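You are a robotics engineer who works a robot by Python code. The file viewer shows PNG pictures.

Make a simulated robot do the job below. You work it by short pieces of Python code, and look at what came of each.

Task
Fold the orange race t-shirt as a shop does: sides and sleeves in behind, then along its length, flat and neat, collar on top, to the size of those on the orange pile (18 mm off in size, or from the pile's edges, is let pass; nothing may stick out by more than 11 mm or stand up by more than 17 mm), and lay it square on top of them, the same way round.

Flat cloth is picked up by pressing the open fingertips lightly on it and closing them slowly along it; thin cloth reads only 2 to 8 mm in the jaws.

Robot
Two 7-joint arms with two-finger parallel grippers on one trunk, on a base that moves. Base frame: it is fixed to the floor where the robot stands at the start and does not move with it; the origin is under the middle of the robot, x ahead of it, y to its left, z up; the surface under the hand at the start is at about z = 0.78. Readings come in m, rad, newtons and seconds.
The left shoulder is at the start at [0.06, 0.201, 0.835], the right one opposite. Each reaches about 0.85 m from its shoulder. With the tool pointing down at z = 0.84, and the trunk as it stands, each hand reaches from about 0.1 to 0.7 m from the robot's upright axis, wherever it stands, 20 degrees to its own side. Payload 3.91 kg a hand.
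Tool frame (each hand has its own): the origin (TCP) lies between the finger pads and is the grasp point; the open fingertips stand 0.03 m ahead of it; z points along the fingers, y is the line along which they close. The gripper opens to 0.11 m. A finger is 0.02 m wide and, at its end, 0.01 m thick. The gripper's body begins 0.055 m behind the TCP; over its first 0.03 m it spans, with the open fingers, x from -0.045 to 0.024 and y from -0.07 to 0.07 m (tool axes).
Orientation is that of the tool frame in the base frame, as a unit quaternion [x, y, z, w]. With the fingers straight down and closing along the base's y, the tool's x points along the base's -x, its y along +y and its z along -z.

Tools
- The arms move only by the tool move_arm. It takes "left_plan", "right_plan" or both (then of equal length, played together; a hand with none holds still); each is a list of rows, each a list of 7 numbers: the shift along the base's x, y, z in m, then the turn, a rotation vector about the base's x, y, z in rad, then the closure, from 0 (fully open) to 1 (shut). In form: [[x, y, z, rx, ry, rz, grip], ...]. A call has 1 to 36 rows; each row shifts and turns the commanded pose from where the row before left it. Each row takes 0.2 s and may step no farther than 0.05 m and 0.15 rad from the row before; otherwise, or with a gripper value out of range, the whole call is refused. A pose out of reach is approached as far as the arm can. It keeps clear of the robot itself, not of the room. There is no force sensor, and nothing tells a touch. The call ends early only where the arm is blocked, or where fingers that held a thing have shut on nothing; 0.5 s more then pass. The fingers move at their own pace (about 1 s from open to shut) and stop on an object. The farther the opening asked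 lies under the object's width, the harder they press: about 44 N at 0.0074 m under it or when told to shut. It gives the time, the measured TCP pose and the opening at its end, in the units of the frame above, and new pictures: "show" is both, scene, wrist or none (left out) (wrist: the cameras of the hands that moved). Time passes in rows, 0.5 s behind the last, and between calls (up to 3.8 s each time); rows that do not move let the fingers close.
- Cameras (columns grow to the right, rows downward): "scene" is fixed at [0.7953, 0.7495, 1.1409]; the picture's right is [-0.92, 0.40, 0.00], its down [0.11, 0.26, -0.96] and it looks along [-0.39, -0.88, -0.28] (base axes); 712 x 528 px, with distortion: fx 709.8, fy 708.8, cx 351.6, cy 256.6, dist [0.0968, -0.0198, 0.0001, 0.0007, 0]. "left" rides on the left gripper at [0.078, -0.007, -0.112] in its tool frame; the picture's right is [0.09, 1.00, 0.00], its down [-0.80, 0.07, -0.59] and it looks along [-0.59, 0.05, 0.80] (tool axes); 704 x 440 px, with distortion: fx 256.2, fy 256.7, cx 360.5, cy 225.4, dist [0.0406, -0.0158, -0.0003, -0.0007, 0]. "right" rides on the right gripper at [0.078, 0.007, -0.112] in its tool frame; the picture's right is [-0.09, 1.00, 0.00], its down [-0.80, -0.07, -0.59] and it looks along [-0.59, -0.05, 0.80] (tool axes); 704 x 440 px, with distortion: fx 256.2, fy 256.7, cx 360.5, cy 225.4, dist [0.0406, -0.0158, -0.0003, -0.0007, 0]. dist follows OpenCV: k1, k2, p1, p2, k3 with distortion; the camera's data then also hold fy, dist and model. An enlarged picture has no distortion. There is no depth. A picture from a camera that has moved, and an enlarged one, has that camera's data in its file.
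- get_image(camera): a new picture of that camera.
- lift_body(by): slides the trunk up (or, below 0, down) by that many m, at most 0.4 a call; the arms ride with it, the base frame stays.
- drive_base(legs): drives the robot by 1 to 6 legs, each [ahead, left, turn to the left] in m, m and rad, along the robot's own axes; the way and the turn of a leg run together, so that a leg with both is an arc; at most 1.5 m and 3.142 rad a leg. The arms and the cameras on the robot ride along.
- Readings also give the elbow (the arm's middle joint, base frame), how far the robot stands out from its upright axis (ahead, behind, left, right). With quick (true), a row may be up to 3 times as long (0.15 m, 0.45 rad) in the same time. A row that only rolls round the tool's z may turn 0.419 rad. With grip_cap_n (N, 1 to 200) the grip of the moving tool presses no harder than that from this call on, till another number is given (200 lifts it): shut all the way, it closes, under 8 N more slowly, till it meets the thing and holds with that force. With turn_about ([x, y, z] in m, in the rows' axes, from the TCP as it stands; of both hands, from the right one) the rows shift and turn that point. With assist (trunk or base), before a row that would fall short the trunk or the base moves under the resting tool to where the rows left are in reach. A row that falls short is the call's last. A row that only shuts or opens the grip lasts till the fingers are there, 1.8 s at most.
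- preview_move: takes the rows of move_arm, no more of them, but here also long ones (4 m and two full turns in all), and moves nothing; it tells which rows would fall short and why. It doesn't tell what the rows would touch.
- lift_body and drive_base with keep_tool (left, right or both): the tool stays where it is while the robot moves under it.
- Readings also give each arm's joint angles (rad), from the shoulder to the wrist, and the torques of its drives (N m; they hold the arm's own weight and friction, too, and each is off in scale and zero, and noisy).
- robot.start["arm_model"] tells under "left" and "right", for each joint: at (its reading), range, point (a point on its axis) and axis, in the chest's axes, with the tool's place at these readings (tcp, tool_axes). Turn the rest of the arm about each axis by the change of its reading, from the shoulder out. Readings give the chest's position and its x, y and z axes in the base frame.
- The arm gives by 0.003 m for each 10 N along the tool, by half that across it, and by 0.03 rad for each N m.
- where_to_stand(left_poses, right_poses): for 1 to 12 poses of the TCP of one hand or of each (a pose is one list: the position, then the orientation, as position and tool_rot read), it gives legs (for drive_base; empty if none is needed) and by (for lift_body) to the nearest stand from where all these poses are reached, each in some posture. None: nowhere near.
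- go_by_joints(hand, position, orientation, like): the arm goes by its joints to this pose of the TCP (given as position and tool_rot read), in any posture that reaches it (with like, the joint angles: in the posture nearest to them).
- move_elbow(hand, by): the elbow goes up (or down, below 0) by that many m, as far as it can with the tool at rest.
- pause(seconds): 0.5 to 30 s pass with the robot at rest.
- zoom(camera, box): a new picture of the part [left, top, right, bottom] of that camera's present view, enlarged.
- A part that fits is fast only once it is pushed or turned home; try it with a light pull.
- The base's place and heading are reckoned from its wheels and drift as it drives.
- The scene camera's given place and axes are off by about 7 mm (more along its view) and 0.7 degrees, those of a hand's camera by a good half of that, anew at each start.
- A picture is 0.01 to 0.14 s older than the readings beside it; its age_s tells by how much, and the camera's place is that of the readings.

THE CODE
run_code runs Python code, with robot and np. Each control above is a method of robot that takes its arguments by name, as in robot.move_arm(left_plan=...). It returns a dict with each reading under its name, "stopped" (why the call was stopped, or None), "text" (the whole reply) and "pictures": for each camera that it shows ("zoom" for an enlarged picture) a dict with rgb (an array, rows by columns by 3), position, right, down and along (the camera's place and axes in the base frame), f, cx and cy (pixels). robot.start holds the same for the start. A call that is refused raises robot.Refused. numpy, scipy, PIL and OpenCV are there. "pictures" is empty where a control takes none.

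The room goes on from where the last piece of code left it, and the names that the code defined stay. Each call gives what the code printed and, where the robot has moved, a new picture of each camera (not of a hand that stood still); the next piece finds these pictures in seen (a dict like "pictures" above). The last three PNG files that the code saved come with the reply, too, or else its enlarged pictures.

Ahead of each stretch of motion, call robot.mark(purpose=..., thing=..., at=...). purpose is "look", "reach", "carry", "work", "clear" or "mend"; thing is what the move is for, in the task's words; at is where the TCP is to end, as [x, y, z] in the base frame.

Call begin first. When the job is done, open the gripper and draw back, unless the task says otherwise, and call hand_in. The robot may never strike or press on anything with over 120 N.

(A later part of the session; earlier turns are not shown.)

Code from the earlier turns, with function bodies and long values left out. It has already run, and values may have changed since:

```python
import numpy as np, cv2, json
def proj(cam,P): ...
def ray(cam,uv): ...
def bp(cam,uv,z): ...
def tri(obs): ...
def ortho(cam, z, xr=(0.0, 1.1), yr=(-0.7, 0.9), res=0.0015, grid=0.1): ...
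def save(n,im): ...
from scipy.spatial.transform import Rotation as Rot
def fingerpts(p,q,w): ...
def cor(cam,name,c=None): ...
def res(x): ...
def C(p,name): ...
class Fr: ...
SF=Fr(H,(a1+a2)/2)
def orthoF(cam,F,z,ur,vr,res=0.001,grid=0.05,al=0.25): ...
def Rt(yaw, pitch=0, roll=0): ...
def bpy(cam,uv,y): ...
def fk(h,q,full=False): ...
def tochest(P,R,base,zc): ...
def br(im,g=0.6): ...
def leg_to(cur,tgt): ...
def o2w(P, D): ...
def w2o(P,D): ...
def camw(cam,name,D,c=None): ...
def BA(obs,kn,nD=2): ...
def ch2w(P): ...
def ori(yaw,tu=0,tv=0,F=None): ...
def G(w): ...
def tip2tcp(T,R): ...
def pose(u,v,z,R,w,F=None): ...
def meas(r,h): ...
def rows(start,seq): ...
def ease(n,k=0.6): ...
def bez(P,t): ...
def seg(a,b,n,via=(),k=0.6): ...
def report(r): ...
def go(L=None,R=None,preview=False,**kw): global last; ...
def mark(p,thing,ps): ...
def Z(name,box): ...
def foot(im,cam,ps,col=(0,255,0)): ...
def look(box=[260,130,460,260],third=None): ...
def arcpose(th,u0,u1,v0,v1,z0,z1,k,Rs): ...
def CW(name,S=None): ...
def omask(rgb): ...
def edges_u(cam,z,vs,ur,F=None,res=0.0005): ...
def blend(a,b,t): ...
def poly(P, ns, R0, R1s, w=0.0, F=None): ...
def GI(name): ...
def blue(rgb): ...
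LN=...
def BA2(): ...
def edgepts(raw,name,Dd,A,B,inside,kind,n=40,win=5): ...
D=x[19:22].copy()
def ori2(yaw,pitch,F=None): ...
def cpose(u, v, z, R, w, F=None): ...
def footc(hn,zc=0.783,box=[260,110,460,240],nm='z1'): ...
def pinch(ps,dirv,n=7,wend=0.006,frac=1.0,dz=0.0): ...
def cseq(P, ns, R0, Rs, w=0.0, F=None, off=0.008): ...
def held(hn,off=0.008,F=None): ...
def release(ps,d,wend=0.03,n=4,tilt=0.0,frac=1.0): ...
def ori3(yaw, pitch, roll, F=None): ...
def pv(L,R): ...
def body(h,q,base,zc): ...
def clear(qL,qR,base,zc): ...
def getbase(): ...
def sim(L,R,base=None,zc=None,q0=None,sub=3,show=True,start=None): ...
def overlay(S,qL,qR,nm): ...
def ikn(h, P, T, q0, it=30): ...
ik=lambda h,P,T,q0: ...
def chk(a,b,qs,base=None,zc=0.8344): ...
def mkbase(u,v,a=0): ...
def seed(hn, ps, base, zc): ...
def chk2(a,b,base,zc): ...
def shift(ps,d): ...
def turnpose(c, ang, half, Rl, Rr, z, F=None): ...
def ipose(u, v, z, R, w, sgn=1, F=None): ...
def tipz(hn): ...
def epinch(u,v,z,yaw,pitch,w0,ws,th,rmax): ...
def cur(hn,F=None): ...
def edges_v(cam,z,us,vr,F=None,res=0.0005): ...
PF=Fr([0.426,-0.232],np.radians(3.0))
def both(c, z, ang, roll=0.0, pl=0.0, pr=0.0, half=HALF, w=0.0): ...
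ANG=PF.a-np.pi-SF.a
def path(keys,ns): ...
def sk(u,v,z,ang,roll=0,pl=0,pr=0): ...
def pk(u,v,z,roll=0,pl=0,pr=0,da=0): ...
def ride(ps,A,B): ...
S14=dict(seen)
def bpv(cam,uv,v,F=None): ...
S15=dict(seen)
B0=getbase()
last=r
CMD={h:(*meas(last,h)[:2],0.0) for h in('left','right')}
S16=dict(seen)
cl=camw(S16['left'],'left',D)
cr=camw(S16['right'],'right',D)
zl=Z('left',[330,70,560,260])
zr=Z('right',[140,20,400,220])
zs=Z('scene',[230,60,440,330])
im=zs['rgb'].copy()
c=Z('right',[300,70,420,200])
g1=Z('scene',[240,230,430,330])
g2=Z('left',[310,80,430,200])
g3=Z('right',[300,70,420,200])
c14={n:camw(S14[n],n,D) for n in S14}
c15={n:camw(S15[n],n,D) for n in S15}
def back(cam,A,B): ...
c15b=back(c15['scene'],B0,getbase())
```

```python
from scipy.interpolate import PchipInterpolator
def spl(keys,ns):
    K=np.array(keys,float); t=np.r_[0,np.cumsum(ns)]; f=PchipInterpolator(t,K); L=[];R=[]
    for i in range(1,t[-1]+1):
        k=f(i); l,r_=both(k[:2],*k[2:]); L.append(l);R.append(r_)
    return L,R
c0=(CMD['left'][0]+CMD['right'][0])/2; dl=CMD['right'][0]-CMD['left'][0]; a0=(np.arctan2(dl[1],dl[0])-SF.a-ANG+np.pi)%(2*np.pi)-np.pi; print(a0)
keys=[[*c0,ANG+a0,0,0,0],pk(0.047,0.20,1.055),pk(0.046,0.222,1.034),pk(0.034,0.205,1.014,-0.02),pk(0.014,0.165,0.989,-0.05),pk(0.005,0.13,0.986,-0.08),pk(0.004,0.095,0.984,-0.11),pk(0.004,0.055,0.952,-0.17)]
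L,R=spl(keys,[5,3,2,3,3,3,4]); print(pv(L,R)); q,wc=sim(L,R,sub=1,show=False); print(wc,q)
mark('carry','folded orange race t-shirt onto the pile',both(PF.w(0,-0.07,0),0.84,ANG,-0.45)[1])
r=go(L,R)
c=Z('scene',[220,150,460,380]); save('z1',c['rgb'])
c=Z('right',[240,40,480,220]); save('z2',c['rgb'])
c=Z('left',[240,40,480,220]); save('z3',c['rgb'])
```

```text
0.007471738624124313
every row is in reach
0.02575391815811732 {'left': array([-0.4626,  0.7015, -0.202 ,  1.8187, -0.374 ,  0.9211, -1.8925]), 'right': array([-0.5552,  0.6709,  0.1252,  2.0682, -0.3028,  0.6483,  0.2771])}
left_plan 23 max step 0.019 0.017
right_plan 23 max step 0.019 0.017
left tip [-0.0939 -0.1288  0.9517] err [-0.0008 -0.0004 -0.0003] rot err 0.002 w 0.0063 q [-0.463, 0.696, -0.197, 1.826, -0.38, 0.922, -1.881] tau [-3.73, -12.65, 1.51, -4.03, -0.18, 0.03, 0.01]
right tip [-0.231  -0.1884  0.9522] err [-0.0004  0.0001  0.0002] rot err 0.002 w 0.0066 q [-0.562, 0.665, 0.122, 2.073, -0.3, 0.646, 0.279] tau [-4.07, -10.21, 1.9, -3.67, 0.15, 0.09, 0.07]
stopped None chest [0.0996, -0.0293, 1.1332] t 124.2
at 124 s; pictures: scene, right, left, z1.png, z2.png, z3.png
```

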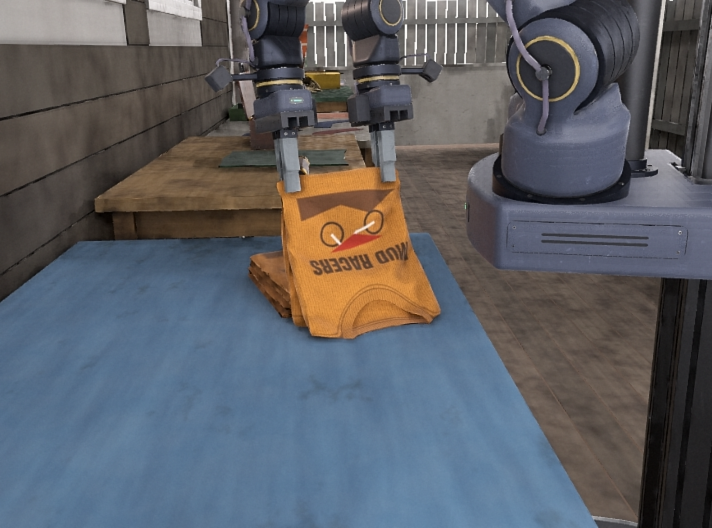

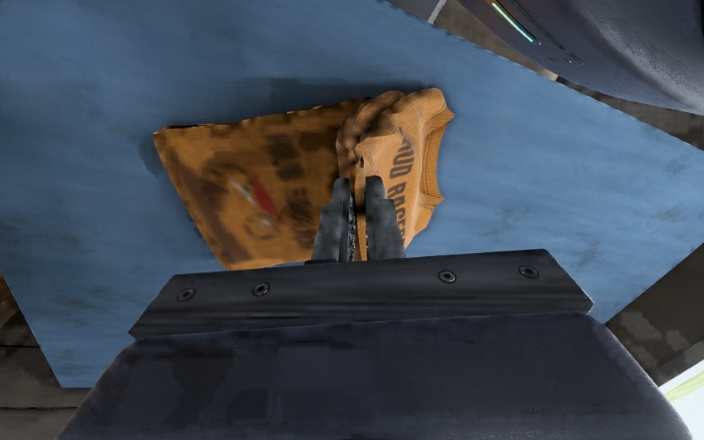

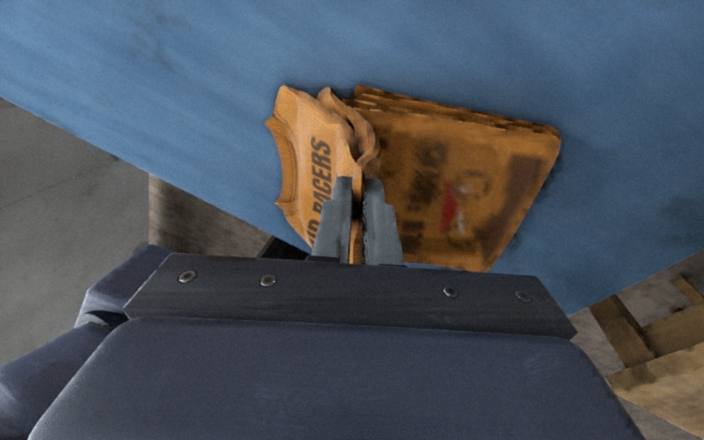

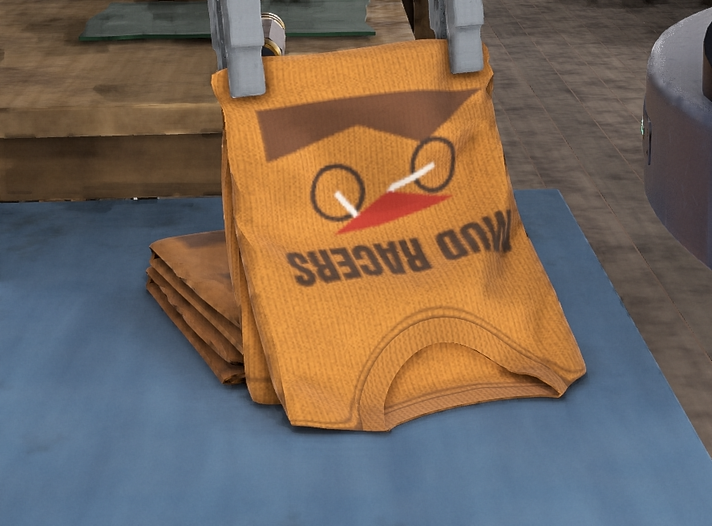

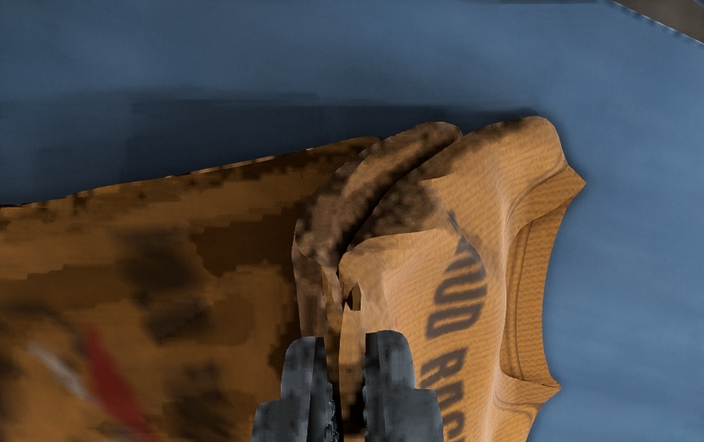

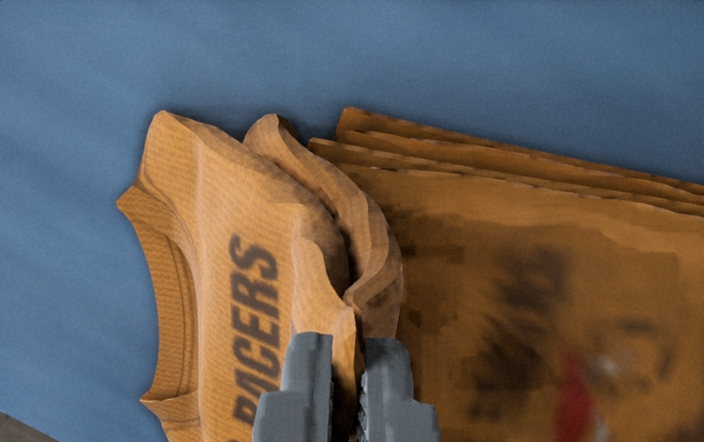

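```python
S17=dict(seen)
h1=Z('scene',[220,150,460,380]); h2=Z('right',[240,40,480,220]); h3=Z('left',[240,40,480,220])
for nm_,o in(('collar tip far',[(h1,(387,431)),(h3,(116,204)),(h2,(561,387))]),('collar tip near',[(h1,(561,397)),(h3,(140,400)),(h2,(586,182))]),('shoulder far',[(h1,(293,426)),(h3,(162,110))]),('shoulder near',[(h1,(586,372)),(h2,(543,118))]),
             ('hem far',[(h1,(250,402)),(h3,(272,114))]),('pile low hem far',[(h1,(222,381)),(h3,(345,108))])):
    p,e=tri(o); print(nm_,PF.l(p),e)
print('hem near',PF.l(bp(h2,[(450,123)],0.80)),'pile top hem far',PF.l(bp(h3,[(310,140)],0.803)))
```

```text
collar tip far [0.0543 0.2017 0.7827] [array([ 0.2, -0.3]), array([-1.1, -0.5]), array([-0.9, -0.2])]
collar tip near [-0.0609  0.2023  0.7822] [array([ 1.8, -0.5]), array([-0.7, -0.6]), array([-2. ,  1.4])]
shoulder far [0.0995 0.1726 0.7836] [array([ 0.2, -0.1]), array([ 0.1, -0.3])]
shoulder near [-0.0928  0.1777  0.7836] [array([ 0.1, -0. ]), array([-0.1,  0.1])]
hem far [0.1047 0.1216 0.7814] [array([ 2.3, -0.7]), array([ 1. , -3.3])]
pile low hem far [0.1106 0.0888 0.7843] [array([ 1.4, -0.3]), array([ 0.7, -2.1])]
hem near [[-0.0987  0.1285  0.8   ]] pile top hem far [[0.099  0.0996 0.803 ]]
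at 124 s; pictures: 227_zoom.png, 228_zoom.png, 229_zoom.png
```

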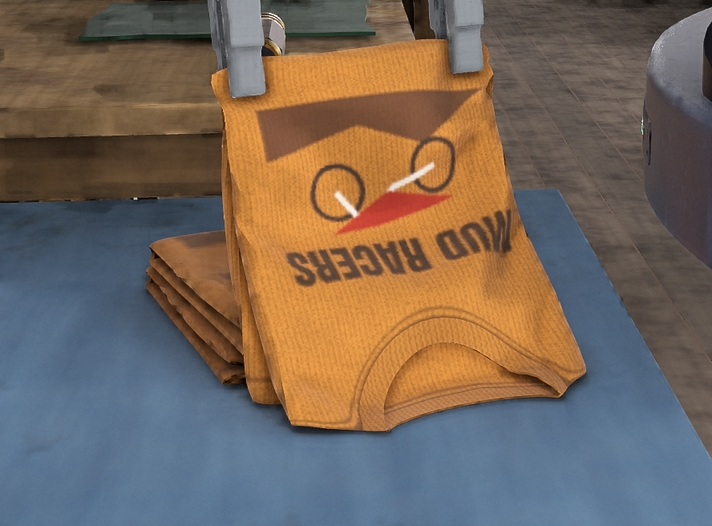

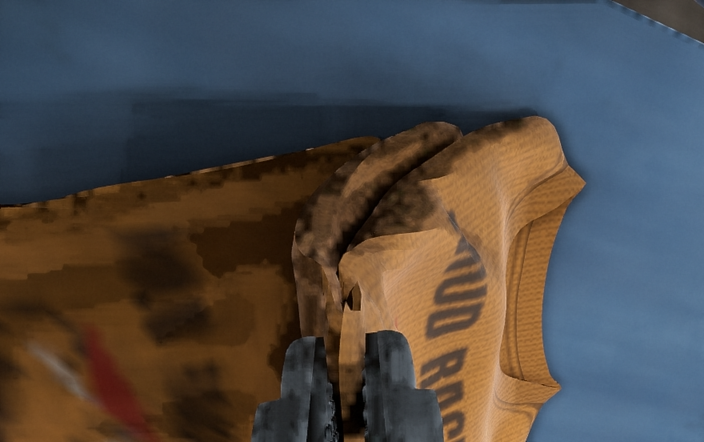

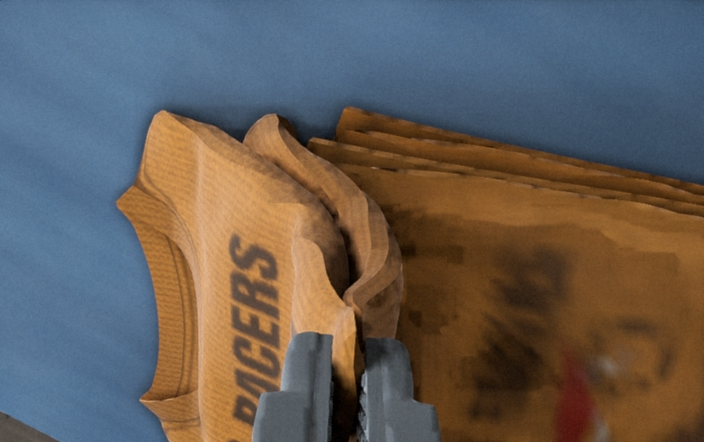

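```python
keys=[keys[-1],pk(0.003,0.0,0.893,-0.33),pk(0.002,-0.042,0.851,-0.46),pk(0.002,-0.056,0.843,-0.5)]
L,R=spl(keys,[5,4,3]); print(pv(L,R)); q,wc=sim(L,R,sub=1,show=False); print(wc,q)
r=go(L,R)
h1=Z('scene',[220,150,460,380]); h2=Z('right',[240,40,640,280]); h3=Z('left',[80,40,480,280])
save('z1',h1['rgb']);save('z2',h2['rgb']);save('z3',h3['rgb'])
```

```text
every row is in reach
0.03999953798192306 {'left': array([-0.4997,  1.3793, -0.1833,  1.0536, -0.3331,  1.3557, -1.829 ]), 'right': array([ 0.1536,  0.9692,  0.2627,  1.8653, -0.2579,  0.6463, -0.3512])}
left_plan 12 max step 0.018 0.037
right_plan 12 max step 0.018 0.037
left tip [-0.0502 -0.2306  0.843 ] err [ 0.0003  0.0003 -0.    ] rot err 0.002 w 0.0063 q [-0.496, 1.368, -0.169, 1.068, -0.349, 1.351, -1.817] tau [-5.43, -19.29, 0.83, -4.25, -0.27, 0.38, 0.08]
right tip [-0.1875 -0.2905  0.8427] err [ 0.0005  0.0004 -0.0003] rot err 0.006 w 0.0066 q [0.15, 0.962, 0.262, 1.878, -0.258, 0.632, -0.349] tau [-5.47, -13.28, 3.49, -1.28, 0.3, 0.14, 0.04]
stopped None chest [0.0998, -0.0308, 1.1332] t 127.8
at 128 s; pictures: scene, right, left, z1.png, z2.png, z3.png
```

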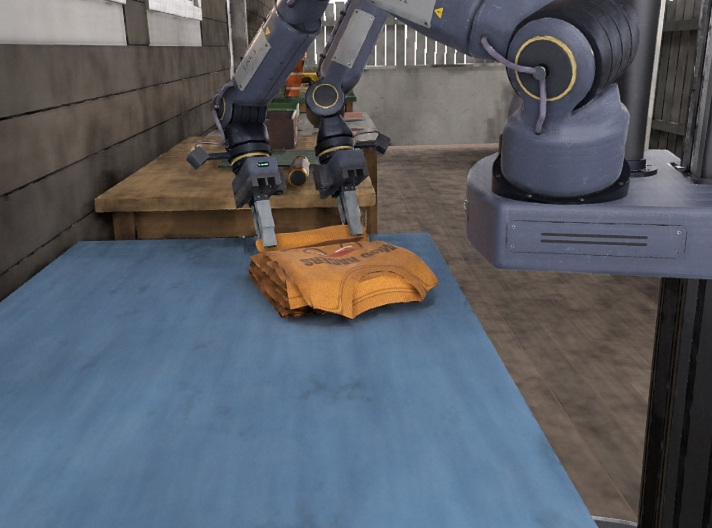

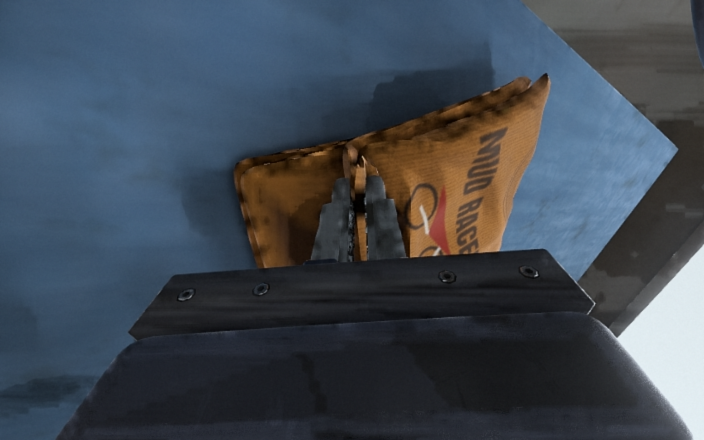

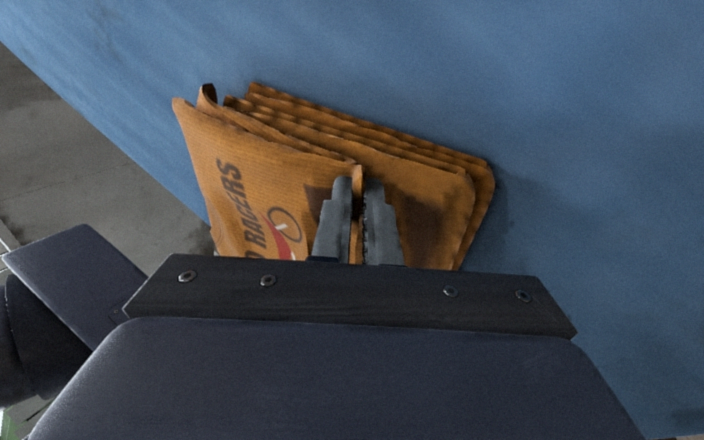

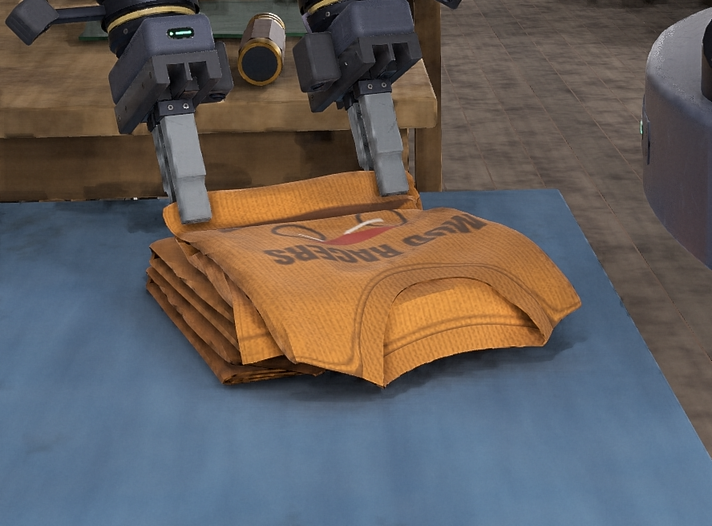

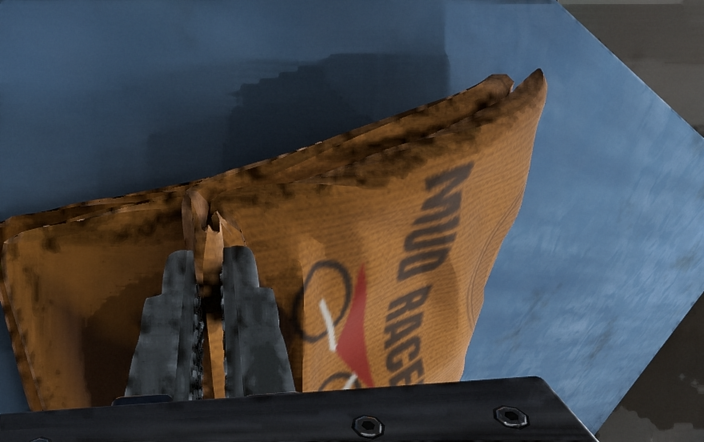

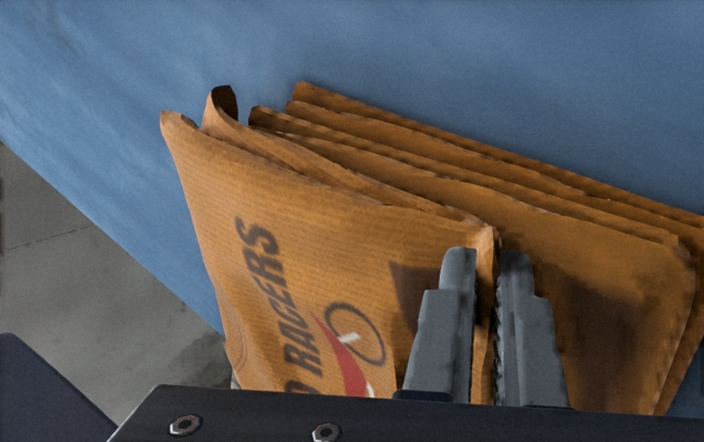

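```python
S18=dict(seen)
for nm_,o in(('shoulder far',[(h1,(296,361)),(h3,(163,112))]),('shoulder near',[(h1,(581,301)),(h2,(541,69))]),
             ('hem far',[(h1,(243,363)),(h3,(228,86))]),('pile low hem far',[(h1,(222,381)),(h3,(300,82))])):
    p,e=tri(o); print(nm_,PF.l(p),e)
print('hem near',PF.l(bp(h2,[(503,76)],0.81)),PF.l(bp(h2,[(503,76)],0.80)))
c=Z('scene',[240,220,380,330]); save('z1',c['rgb'])
```

```text
shoulder far [0.0892 0.1557 0.8158] [array([ 0.7, -0.6]), array([ 0.4, -1. ])]
shoulder near [-0.1073  0.1482  0.8187] [array([ 0.4, -0.2]), array([-0.4,  0.5])]
hem far [0.1065 0.1147 0.804 ] [array([ 0.8, -0.5]), array([ 0.3, -1.1])]
pile low hem far [0.1105 0.0871 0.7837] [array([ 0.6, -0.3]), array([ 0.2, -0.9])]
hem near [[-0.1059  0.1329  0.81  ]] [[-0.1032  0.1485  0.8   ]]
at 128 s; pictures: z1.png
```

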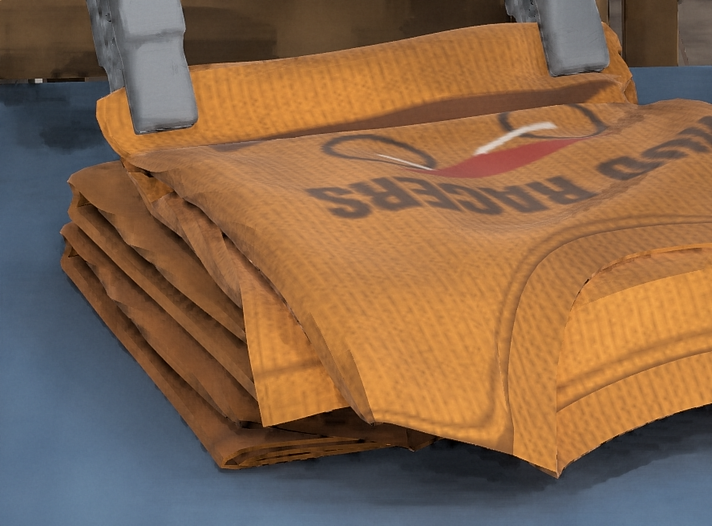

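```python
keys=[keys[-1],pk(0.004,-0.075,0.840,-0.55)]
L,R=spl(keys,[4]); print(pv(L,R))
r=go(L,R)
h1=Z('scene',[230,200,450,340]); h2=Z('right',[200,40,600,280]); h3=Z('left',[120,40,520,280])
save('z1',h1['rgb']);save('z2',h2['rgb']);save('z3',h3['rgb'])
```

```text
every row is in reach
left_plan 4 max step 0.005 0.013
right_plan 4 max step 0.005 0.013
left tip [-0.0415 -0.2472  0.8402] err [-0.0004  0.0003  0.0002] rot err 0.005 w 0.0063 q [-0.497, 1.466, -0.169, 0.887, -0.346, 1.484, -1.833] tau [-6.06, -19.7, 0.55, -4.62, -0.35, 0.49, 0.15]
right tip [-0.1785 -0.3071  0.8399] err [ 0.      0.0005 -0.0001] rot err 0.003 w 0.0066 q [0.225, 0.991, 0.29, 1.801, -0.237, 0.723, -0.422] tau [-5.44, -14.28, 3.71, -1.04, 0.25, 0.22, 0.0]
stopped None chest [0.0997, -0.0311, 1.1332] t 128.9
at 129 s; pictures: scene, right, left, z1.png, z2.png, z3.png
```

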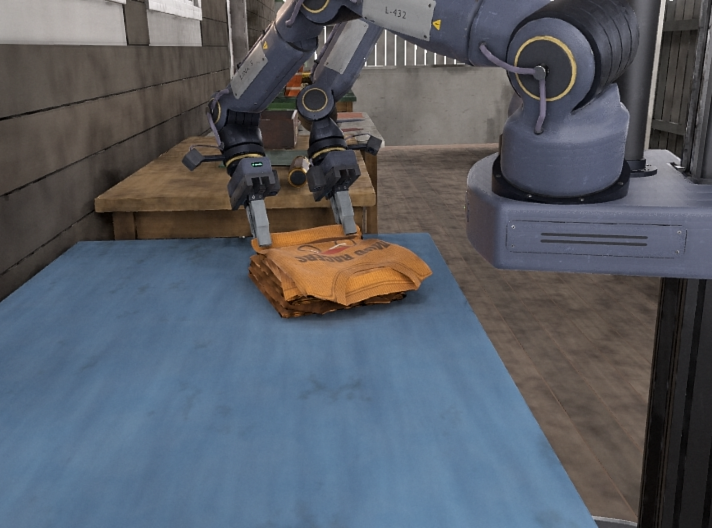

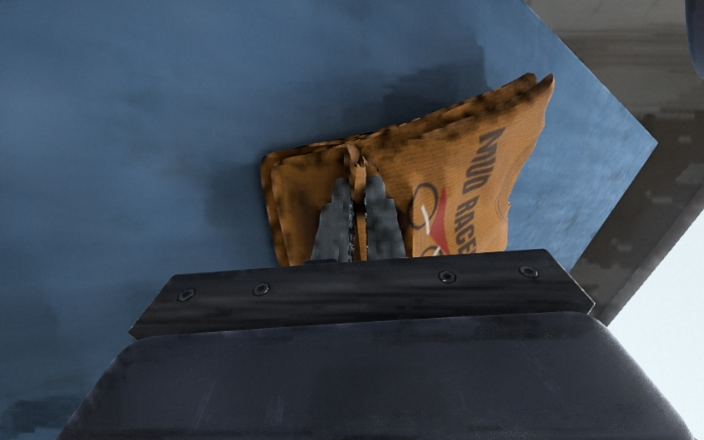

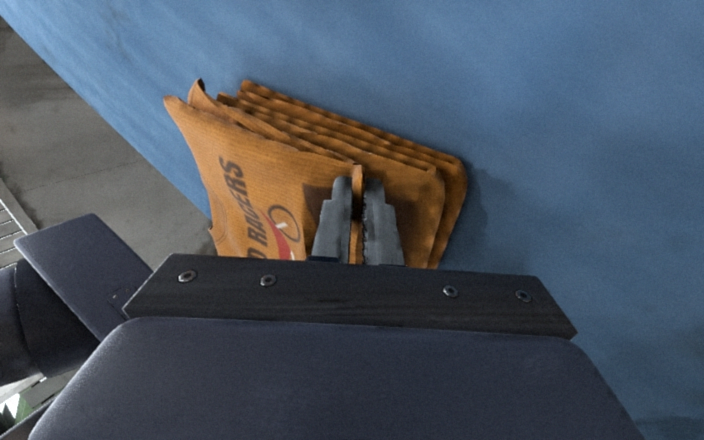

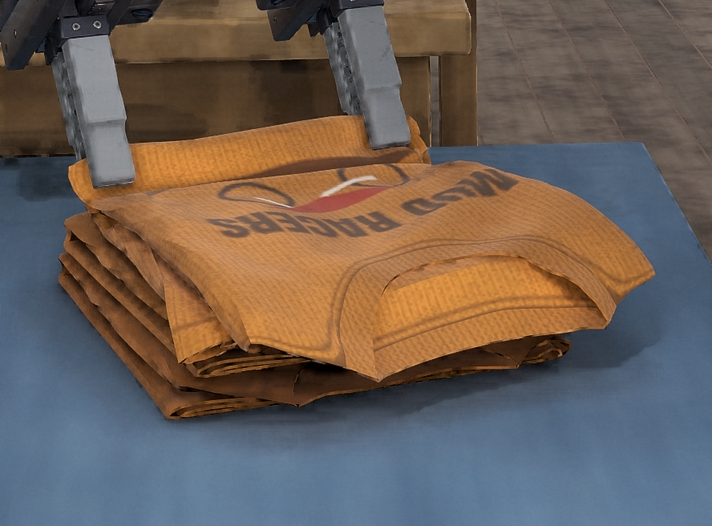

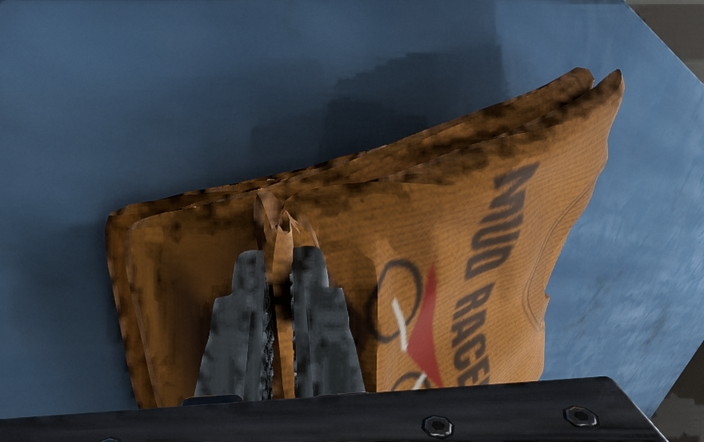

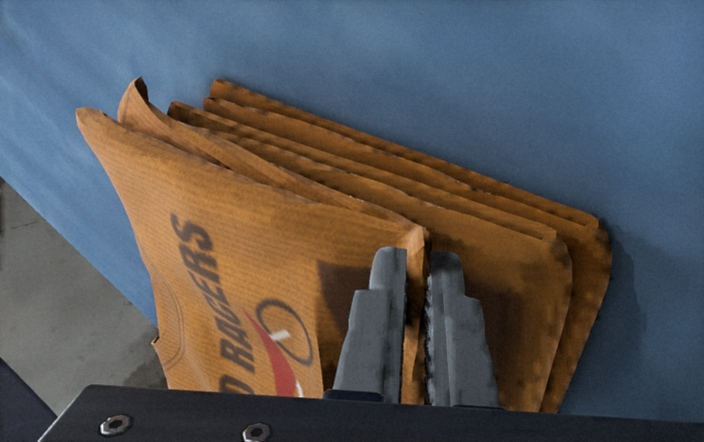

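```python
S19=dict(seen)
for nm_,o in(('shoulder far',[(h1,(247,350)),(h3,(79,109))]),('shoulder near',[(h1,(654,273)),(h2,(619,69))]),
             ('hem far',[(h1,(178,362)),(h3,(140,77))]),('pile top hem far',[(h1,(197,372)),(h3,(172,102))]),('collar near',[(h1,(607,328)),(h3,(153,342))])):
    p,e=tri(o); print(nm_,PF.l(p),e)
print('hem near',PF.l(bp(h2,[(582,68)],0.815)),PF.l(bp(h2,[(582,68)],0.82)))
print('pile fold corners',PF.l(bp(h3,[(563,243)],0.815)),PF.l(bp(h3,[(607,228)],0.79)),PF.l(bp(h2,[(132,224)],0.815)),PF.l(bp(h2,[(108,216)],0.795)))
```

```text
shoulder far [0.0927 0.1417 0.8281] [array([ 3. , -2.6]), array([ 1.2, -2.9])]
shoulder near [-0.1051  0.1349  0.8284] [array([ 1.3, -0.7]), array([-1.2,  1.3])]
hem far [0.1107 0.1058 0.8136] [array([ 0.9, -0.6]), array([ 0.3, -0.9])]
pile top hem far [0.0998 0.0981 0.8046] [array([ 0.5, -0.3]), array([ 0.2, -0.5])]
collar near [-0.0699  0.1566  0.8189] [array([ 5. , -9.6]), array([ 4. , -5.2])]
hem near [[-0.1067  0.1266  0.815 ]] [[-0.108   0.1176  0.82  ]]
pile fold corners [[ 0.0935 -0.1142  0.815 ]] [[ 0.0934 -0.1229  0.79  ]] [[-0.0935 -0.113   0.815 ]] [[-0.0915 -0.1164  0.795 ]]
at 129 s; pictures: none, as the robot has not moved
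```

```python
def tp(uL_,uR_,v,z,roll,w,vR_=None,zR_=None):
    # (u,v,z) in the pile's frame is the pad edge of the trailing finger (collar side)
    Rz=Rot.from_euler('z',ANG)
    return ipose(uL_,v,z,Rz*ori3(0,0,roll),w,1,PF),ipose(uR_,v if vR_ is None else vR_,z if zR_ is None else zR_,Rz*ori3(np.pi,0,roll),w,1,PF)
def tpath(keys,ns):
    K=np.array(keys,float); t=np.r_[0,np.cumsum(ns)]; f=PchipInterpolator(t,K); o=[tp(*f(i)) for i in range(1,t[-1]+1)]
    return [a for a,b in o],[b for a,b in o]
def trail(hn):
    T,R,w=meas(last,hn); y=R.apply([0,1,0]); y*=np.sign(y@PF.v); return PF.l(T+y*w/2),PF.l(T-y*w/2)
print(trail('left'),trail('right'))
uF,uN=0.078,-0.072
tk=[(0.079,-0.071,-0.0725,0.8418,-0.55,0.006),(0.079,-0.071,-0.0725,0.850,-0.50,0.024),(uF,uN,-0.070,0.856,-0.36,0.048),(uF,uN,-0.045,0.857,-0.15,0.080),(uF,uN,-0.028,0.850,-0.02,0.098),(uF,uN,-0.026,0.838,0.0,0.10)]
L,R=tpath(tk,[3,3,3,2,2]); print(pv(L,R)); q,wc=sim(L,R,sub=1,show=False); print(wc,q)
for T,Rr,w in L:
    y=Rr.apply([0,1,0]); y*=np.sign(y@PF.v); print(np.round(PF.l(T+y*w/2),3),np.round(PF.l(T-y*w/2),3),np.round(PF.l(T-y*(w/2+0.01))[2],3))
```

```text
(array([ 0.0787, -0.0719,  0.8419]), array([ 0.0788, -0.0773,  0.8386])) (array([-0.0708, -0.0718,  0.8416]), array([-0.0708, -0.0774,  0.8382]))
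every row is in reach
0.03999983090363764 {'left': array([-0.4102,  1.1162, -0.1142,  1.5022, -0.3593,  0.6833, -1.8226]), 'right': array([-0.461 ,  0.9326, -0.1873,  2.0172, -0.5207,  0.3663,  0.1746])}
[ 0.079 -0.072  0.845] [ 0.079 -0.082  0.839] 0.834
[ 0.079 -0.072  0.848] [ 0.079 -0.088  0.839] 0.834
[ 0.079 -0.072  0.85 ] [ 0.079 -0.094  0.838] 0.834
[ 0.079 -0.072  0.852] [ 0.079 -0.1    0.838] 0.834
[ 0.078 -0.071  0.855] [ 0.078 -0.107  0.839] 0.835
[ 0.078 -0.07   0.856] [ 0.078 -0.115  0.839] 0.836
[ 0.078 -0.065  0.857] [ 0.078 -0.12   0.84 ] 0.837
[ 0.078 -0.055  0.857] [ 0.078 -0.123  0.842] 0.839
[ 0.078 -0.045  0.857] [ 0.078 -0.124  0.845] 0.844
[ 0.078 -0.035  0.855] [ 0.078 -0.126  0.848] 0.847
[ 0.078 -0.028  0.85 ] [ 0.078 -0.126  0.848] 0.848
[ 0.078 -0.027  0.845] [ 0.078 -0.126  0.844] 0.844
[ 0.078 -0.026  0.838] [ 0.078 -0.126  0.838] 0.838
at 129 s; pictures: scene
```

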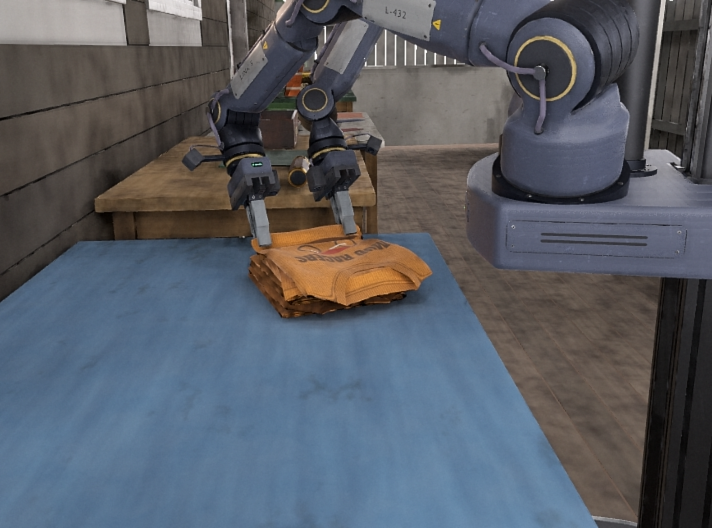

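```python
tk=tk[:-2]+[(uF,uN,-0.027,0.850,0.0,0.10)]
L,R=tpath(tk,[3,3,3,3])
mark('clear','folded end of the orange race t-shirt',R[-1])
r=go(L,R)
def look3(b1=[230,200,450,340],b2=[120,40,600,280],b3=[120,40,600,280]):
    global h1,h2,h3
    h1=Z('scene',b1); h2=Z('right',b2); h3=Z('left',b3)
    save('z1',h1['rgb']);save('z2',h2['rgb']);save('z3',h3['rgb'])
look3()
```

```text
left_plan 12 max step 0.006 0.076
right_plan 12 max step 0.006 0.076
left tip [-0.0415 -0.2496  0.8503] err [-0.0003  0.0001  0.0003] rot err 0.005 w 0.1004 q [-0.438, 1.086, -0.131, 1.508, -0.333, 0.705, -1.833] tau [-5.38, -16.12, 1.52, -4.04, -0.04, -0.11, 0.13]
right tip [-0.1787 -0.3093  0.8501] err [-0.      0.0005  0.0001] rot err 0.003 w 0.1001 q [-0.468, 0.887, -0.182, 2.028, -0.511, 0.4, 0.166] tau [-4.41, -11.7, 1.57, -2.4, 0.05, 0.09, -0.07]
stopped None chest [0.0999, -0.0303, 1.1321] t 131.9
at 132 s; pictures: scene, right, left, z1.png, z2.png, z3.png
```

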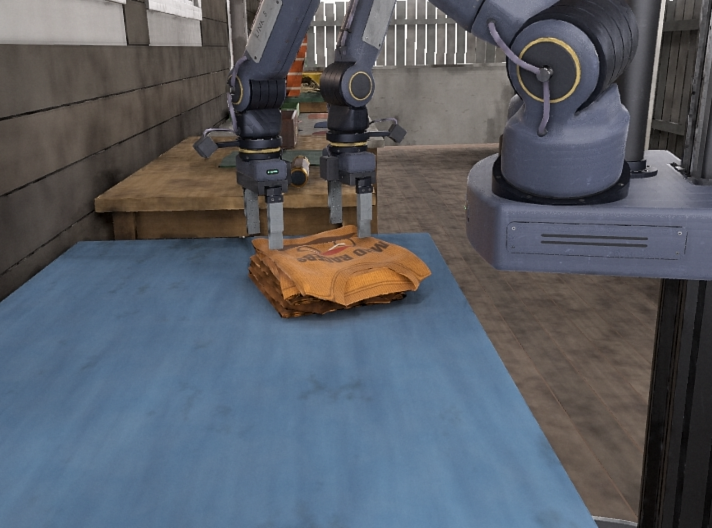

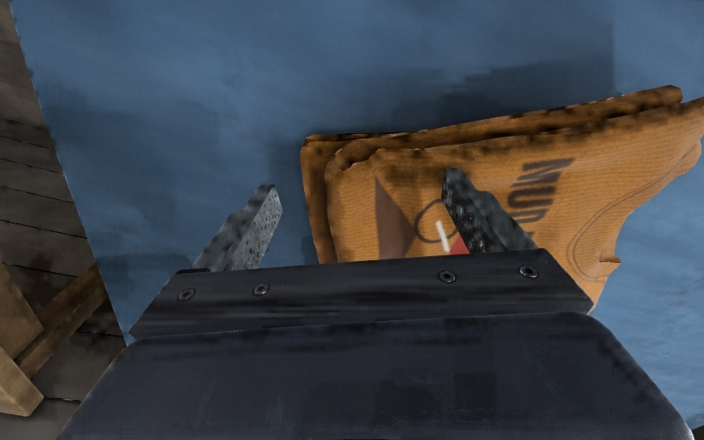

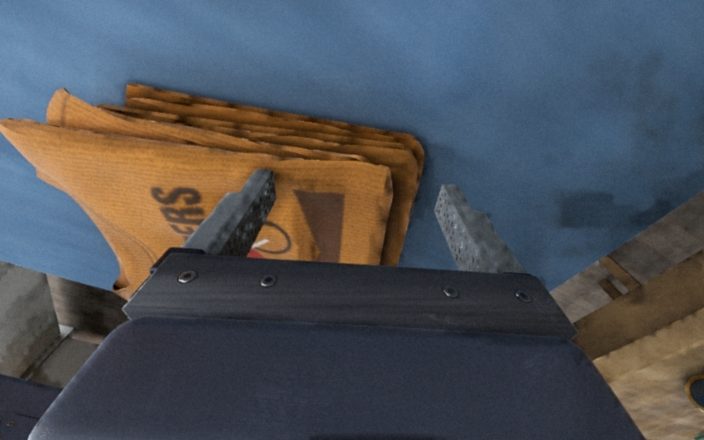

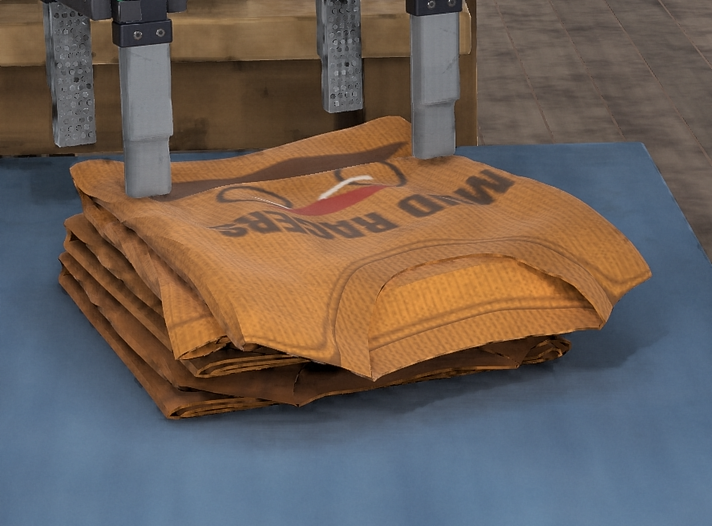

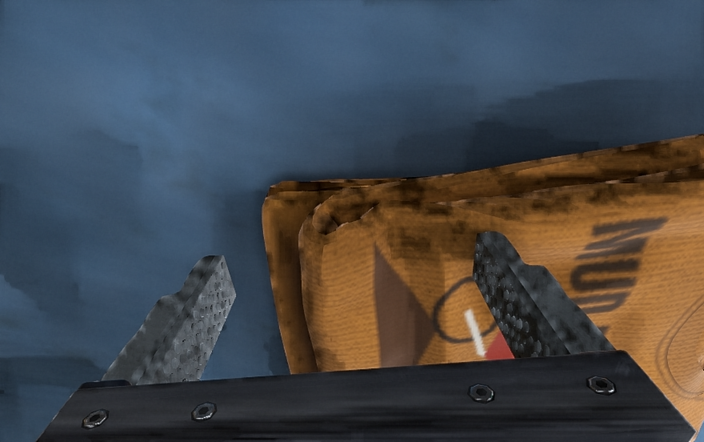

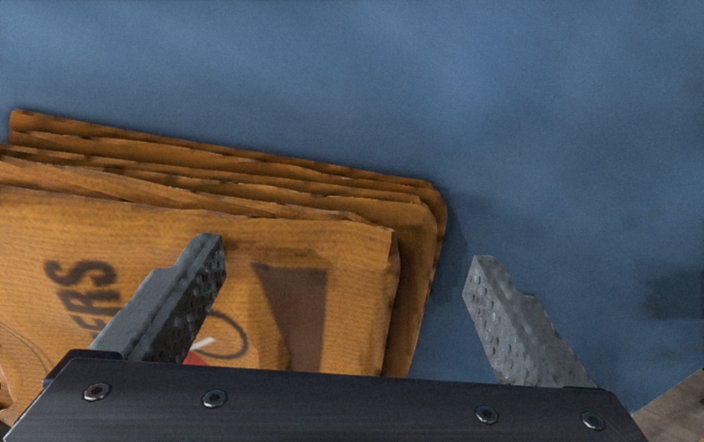

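```python
S20=dict(seen)
uF,uN=0.072,-0.074
tk=[tk[-1],(uF,uN,-0.024,0.826,0.0,0.10)]
L,R=tpath(tk,[5])
mark('mend','draw the top half of the orange race t-shirt back to the length of the pile',tp(uF,uN,-0.064,0.826,0,0.1)[1])
r=go(L,R); print(trail('left'),trail('right'))
look3()
```

```text
left_plan 5 max step 0.005 0.000
right_plan 5 max step 0.005 0.000
left tip [-0.0467 -0.2491  0.8286] err [0.0012 0.0003 0.0026] rot err 0.007 w 0.1003 q [-0.435, 1.131, -0.138, 1.513, -0.346, 0.658, -1.817] tau [-4.35, -13.65, 2.23, -2.0, 0.35, -0.19, 0.14]
right tip [-0.181  -0.3068  0.8288] err [0.0007 0.001  0.0028] rot err 0.009 w 0.0999 q [-0.461, 0.951, -0.195, 2.021, -0.52, 0.337, 0.176] tau [-4.17, -10.24, 1.31, -1.26, 0.04, 0.12, -0.08]
stopped None chest [0.0995, -0.03, 1.1324] t 133.4
(array([ 0.0732, -0.024 ,  0.8289]), array([ 0.0732, -0.1243,  0.8283])) (array([-0.0729, -0.0234,  0.8292]), array([-0.0731, -0.1233,  0.8284]))
at 133 s; pictures: scene, right, left, z1.png, z2.png, z3.png
```

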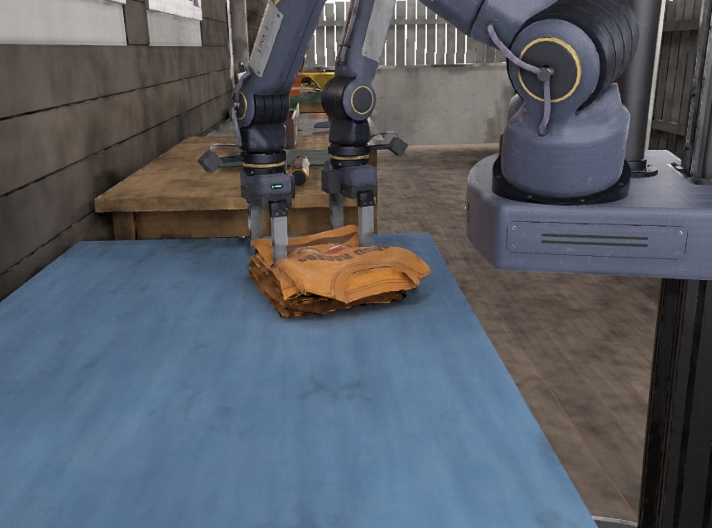

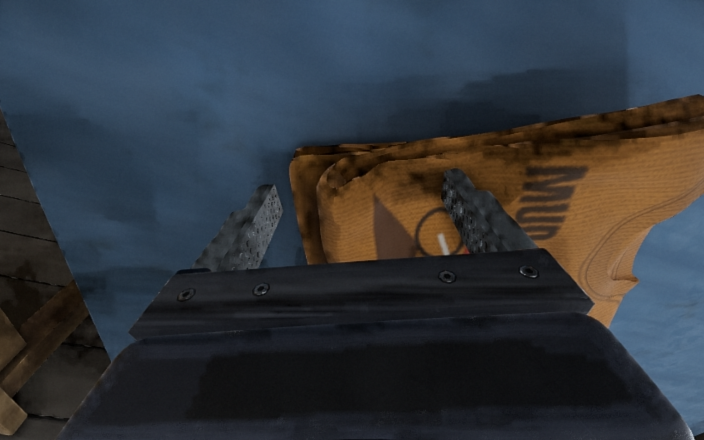

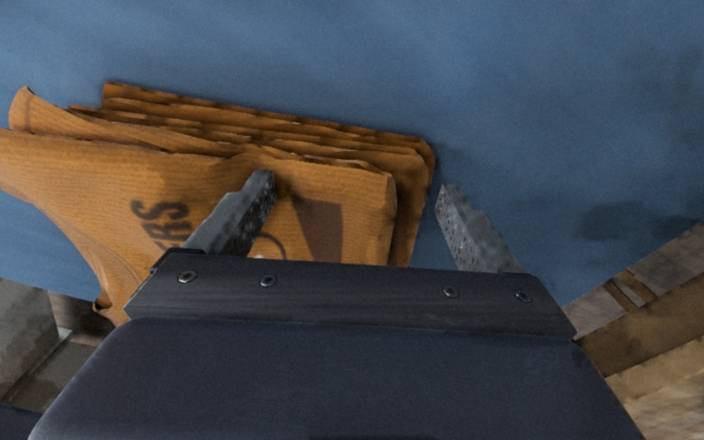

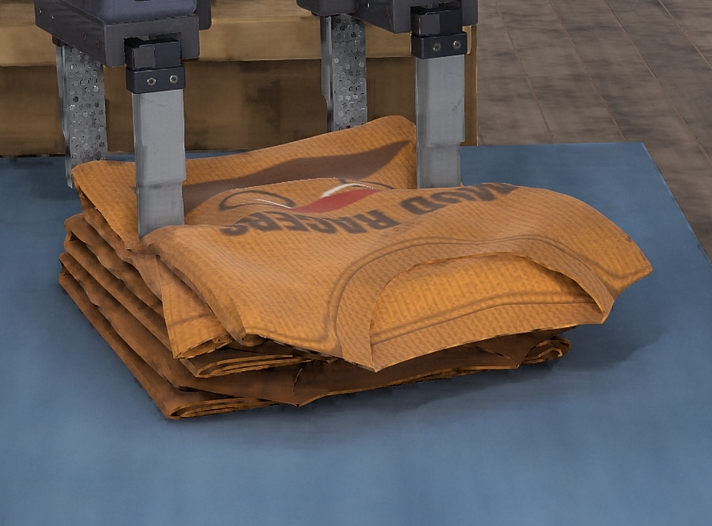

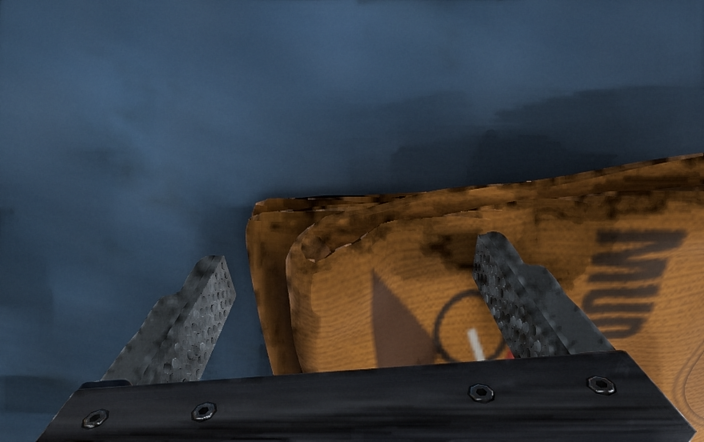

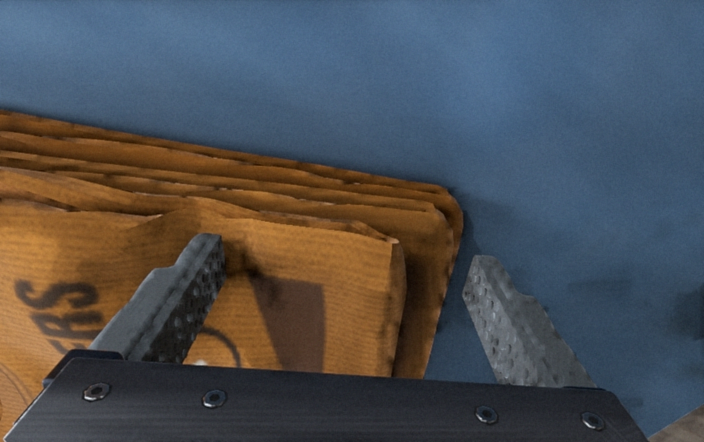

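```python
tk=[tk[-1],(uF,uN,-0.025,0.8282,0.0,0.10),(uF,uN,-0.040,0.8282,0.0,0.10)]
L,R=tpath(tk,[1,4])
r=go(L,R); print(trail('left'),trail('right'))
look3(b2=[220,40,704,280],b3=[0,40,480,280])
```

```text
left_plan 5 max step 0.005 0.000
right_plan 5 max step 0.005 0.000
left tip [-0.0417 -0.2621  0.8295] err [-0.0002  0.002   0.0013] rot err 0.008 w 0.1007 q [-0.438, 1.157, -0.124, 1.454, -0.339, 0.7, -1.815] tau [-5.27, -15.89, 2.38, -4.52, 0.12, -0.71, 0.08]
right tip [-0.1751 -0.3203  0.829 ] err [0.0001 0.0022 0.0008] rot err 0.008 w 0.1004 q [-0.414, 0.941, -0.188, 2.004, -0.527, 0.356, 0.138] tau [-3.64, -11.75, 0.15, -2.13, -0.25, 0.23, -0.08]
stopped None chest [0.0996, -0.0297, 1.1321] t 134.8
(array([ 0.0725, -0.0378,  0.8299]), array([ 0.0727, -0.1385,  0.8291])) (array([-0.0729, -0.0378,  0.8294]), array([-0.0732, -0.1382,  0.8286]))
at 135 s; pictures: scene, right, left, z1.png, z2.png, z3.png
```

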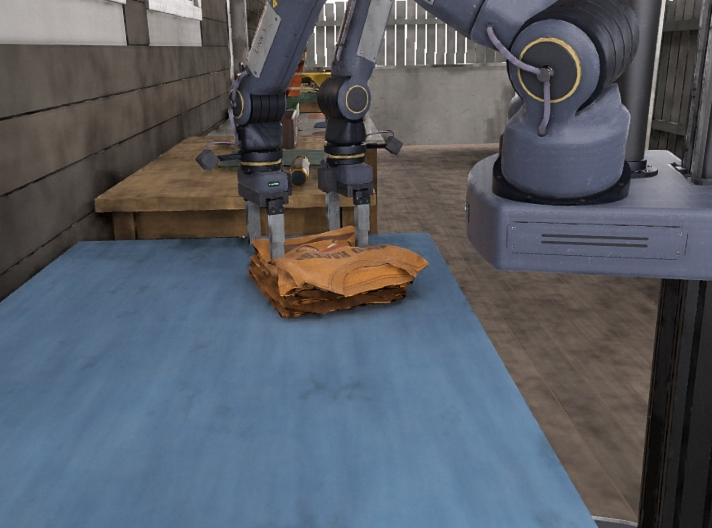

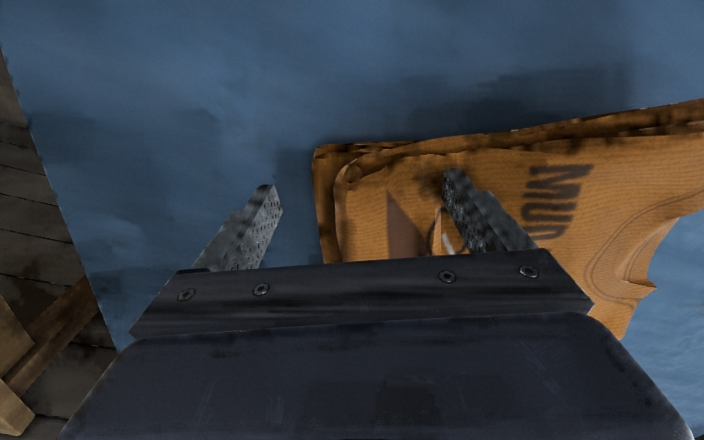

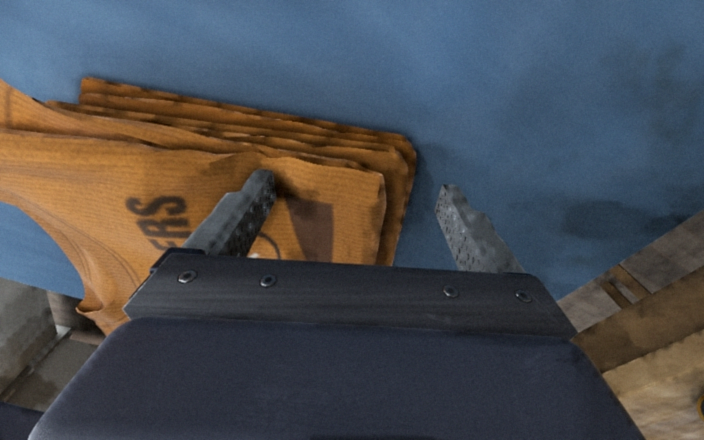

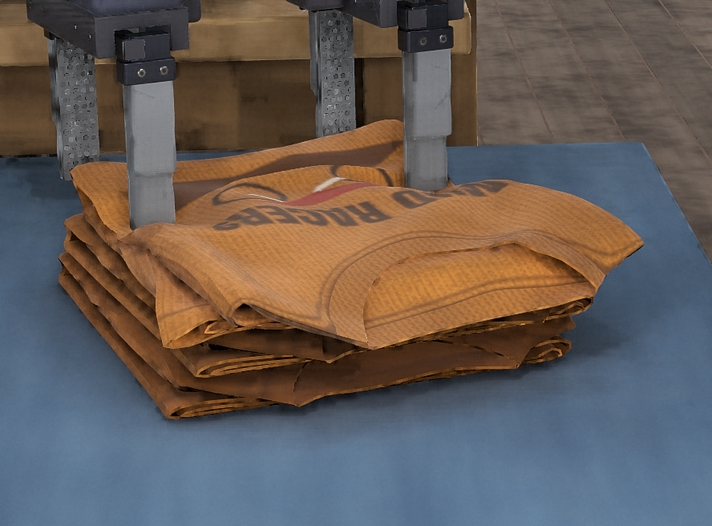

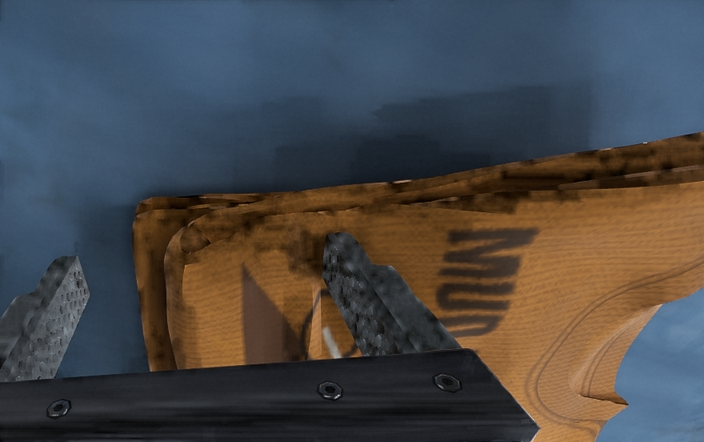

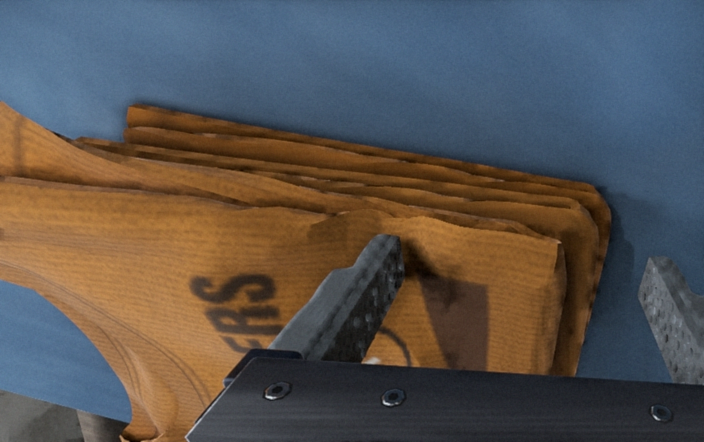

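```python
S22=dict(seen)
cs=camw(S22['scene'],'scene',D)
P=PF.w(0.1107,0.1058,0.8136); print(proj(h1,P),proj(h1,P-0.014*PF.v),proj(h1,P+[0,0,0.005]),proj(h1,P+0.005*PF.u))
ims=[]
for S in(S20,S22):
    ims.append(np.vstack([orthoF(camw(S['left'],'left',D),PF,0.832,(0.02,0.13),(-0.14,0.16),res=0.0004,grid=0.02,al=0.15),orthoF(camw(S['right'],'right',D),PF,0.832,(-0.13,-0.02),(-0.14,0.16),res=0.0004,grid=0.02,al=0.15)]))
save('z1',ims[0]);save('z2',ims[1])
c=Z('scene',[245,235,345,320]); save('z3',c['rgb'])
```

```text
[178.9961 361.4183] [167.4039 351.5115] [178.5065 350.1914] [167.791  363.3283]
at 135 s; pictures: z1.png, z2.png, z3.png
```

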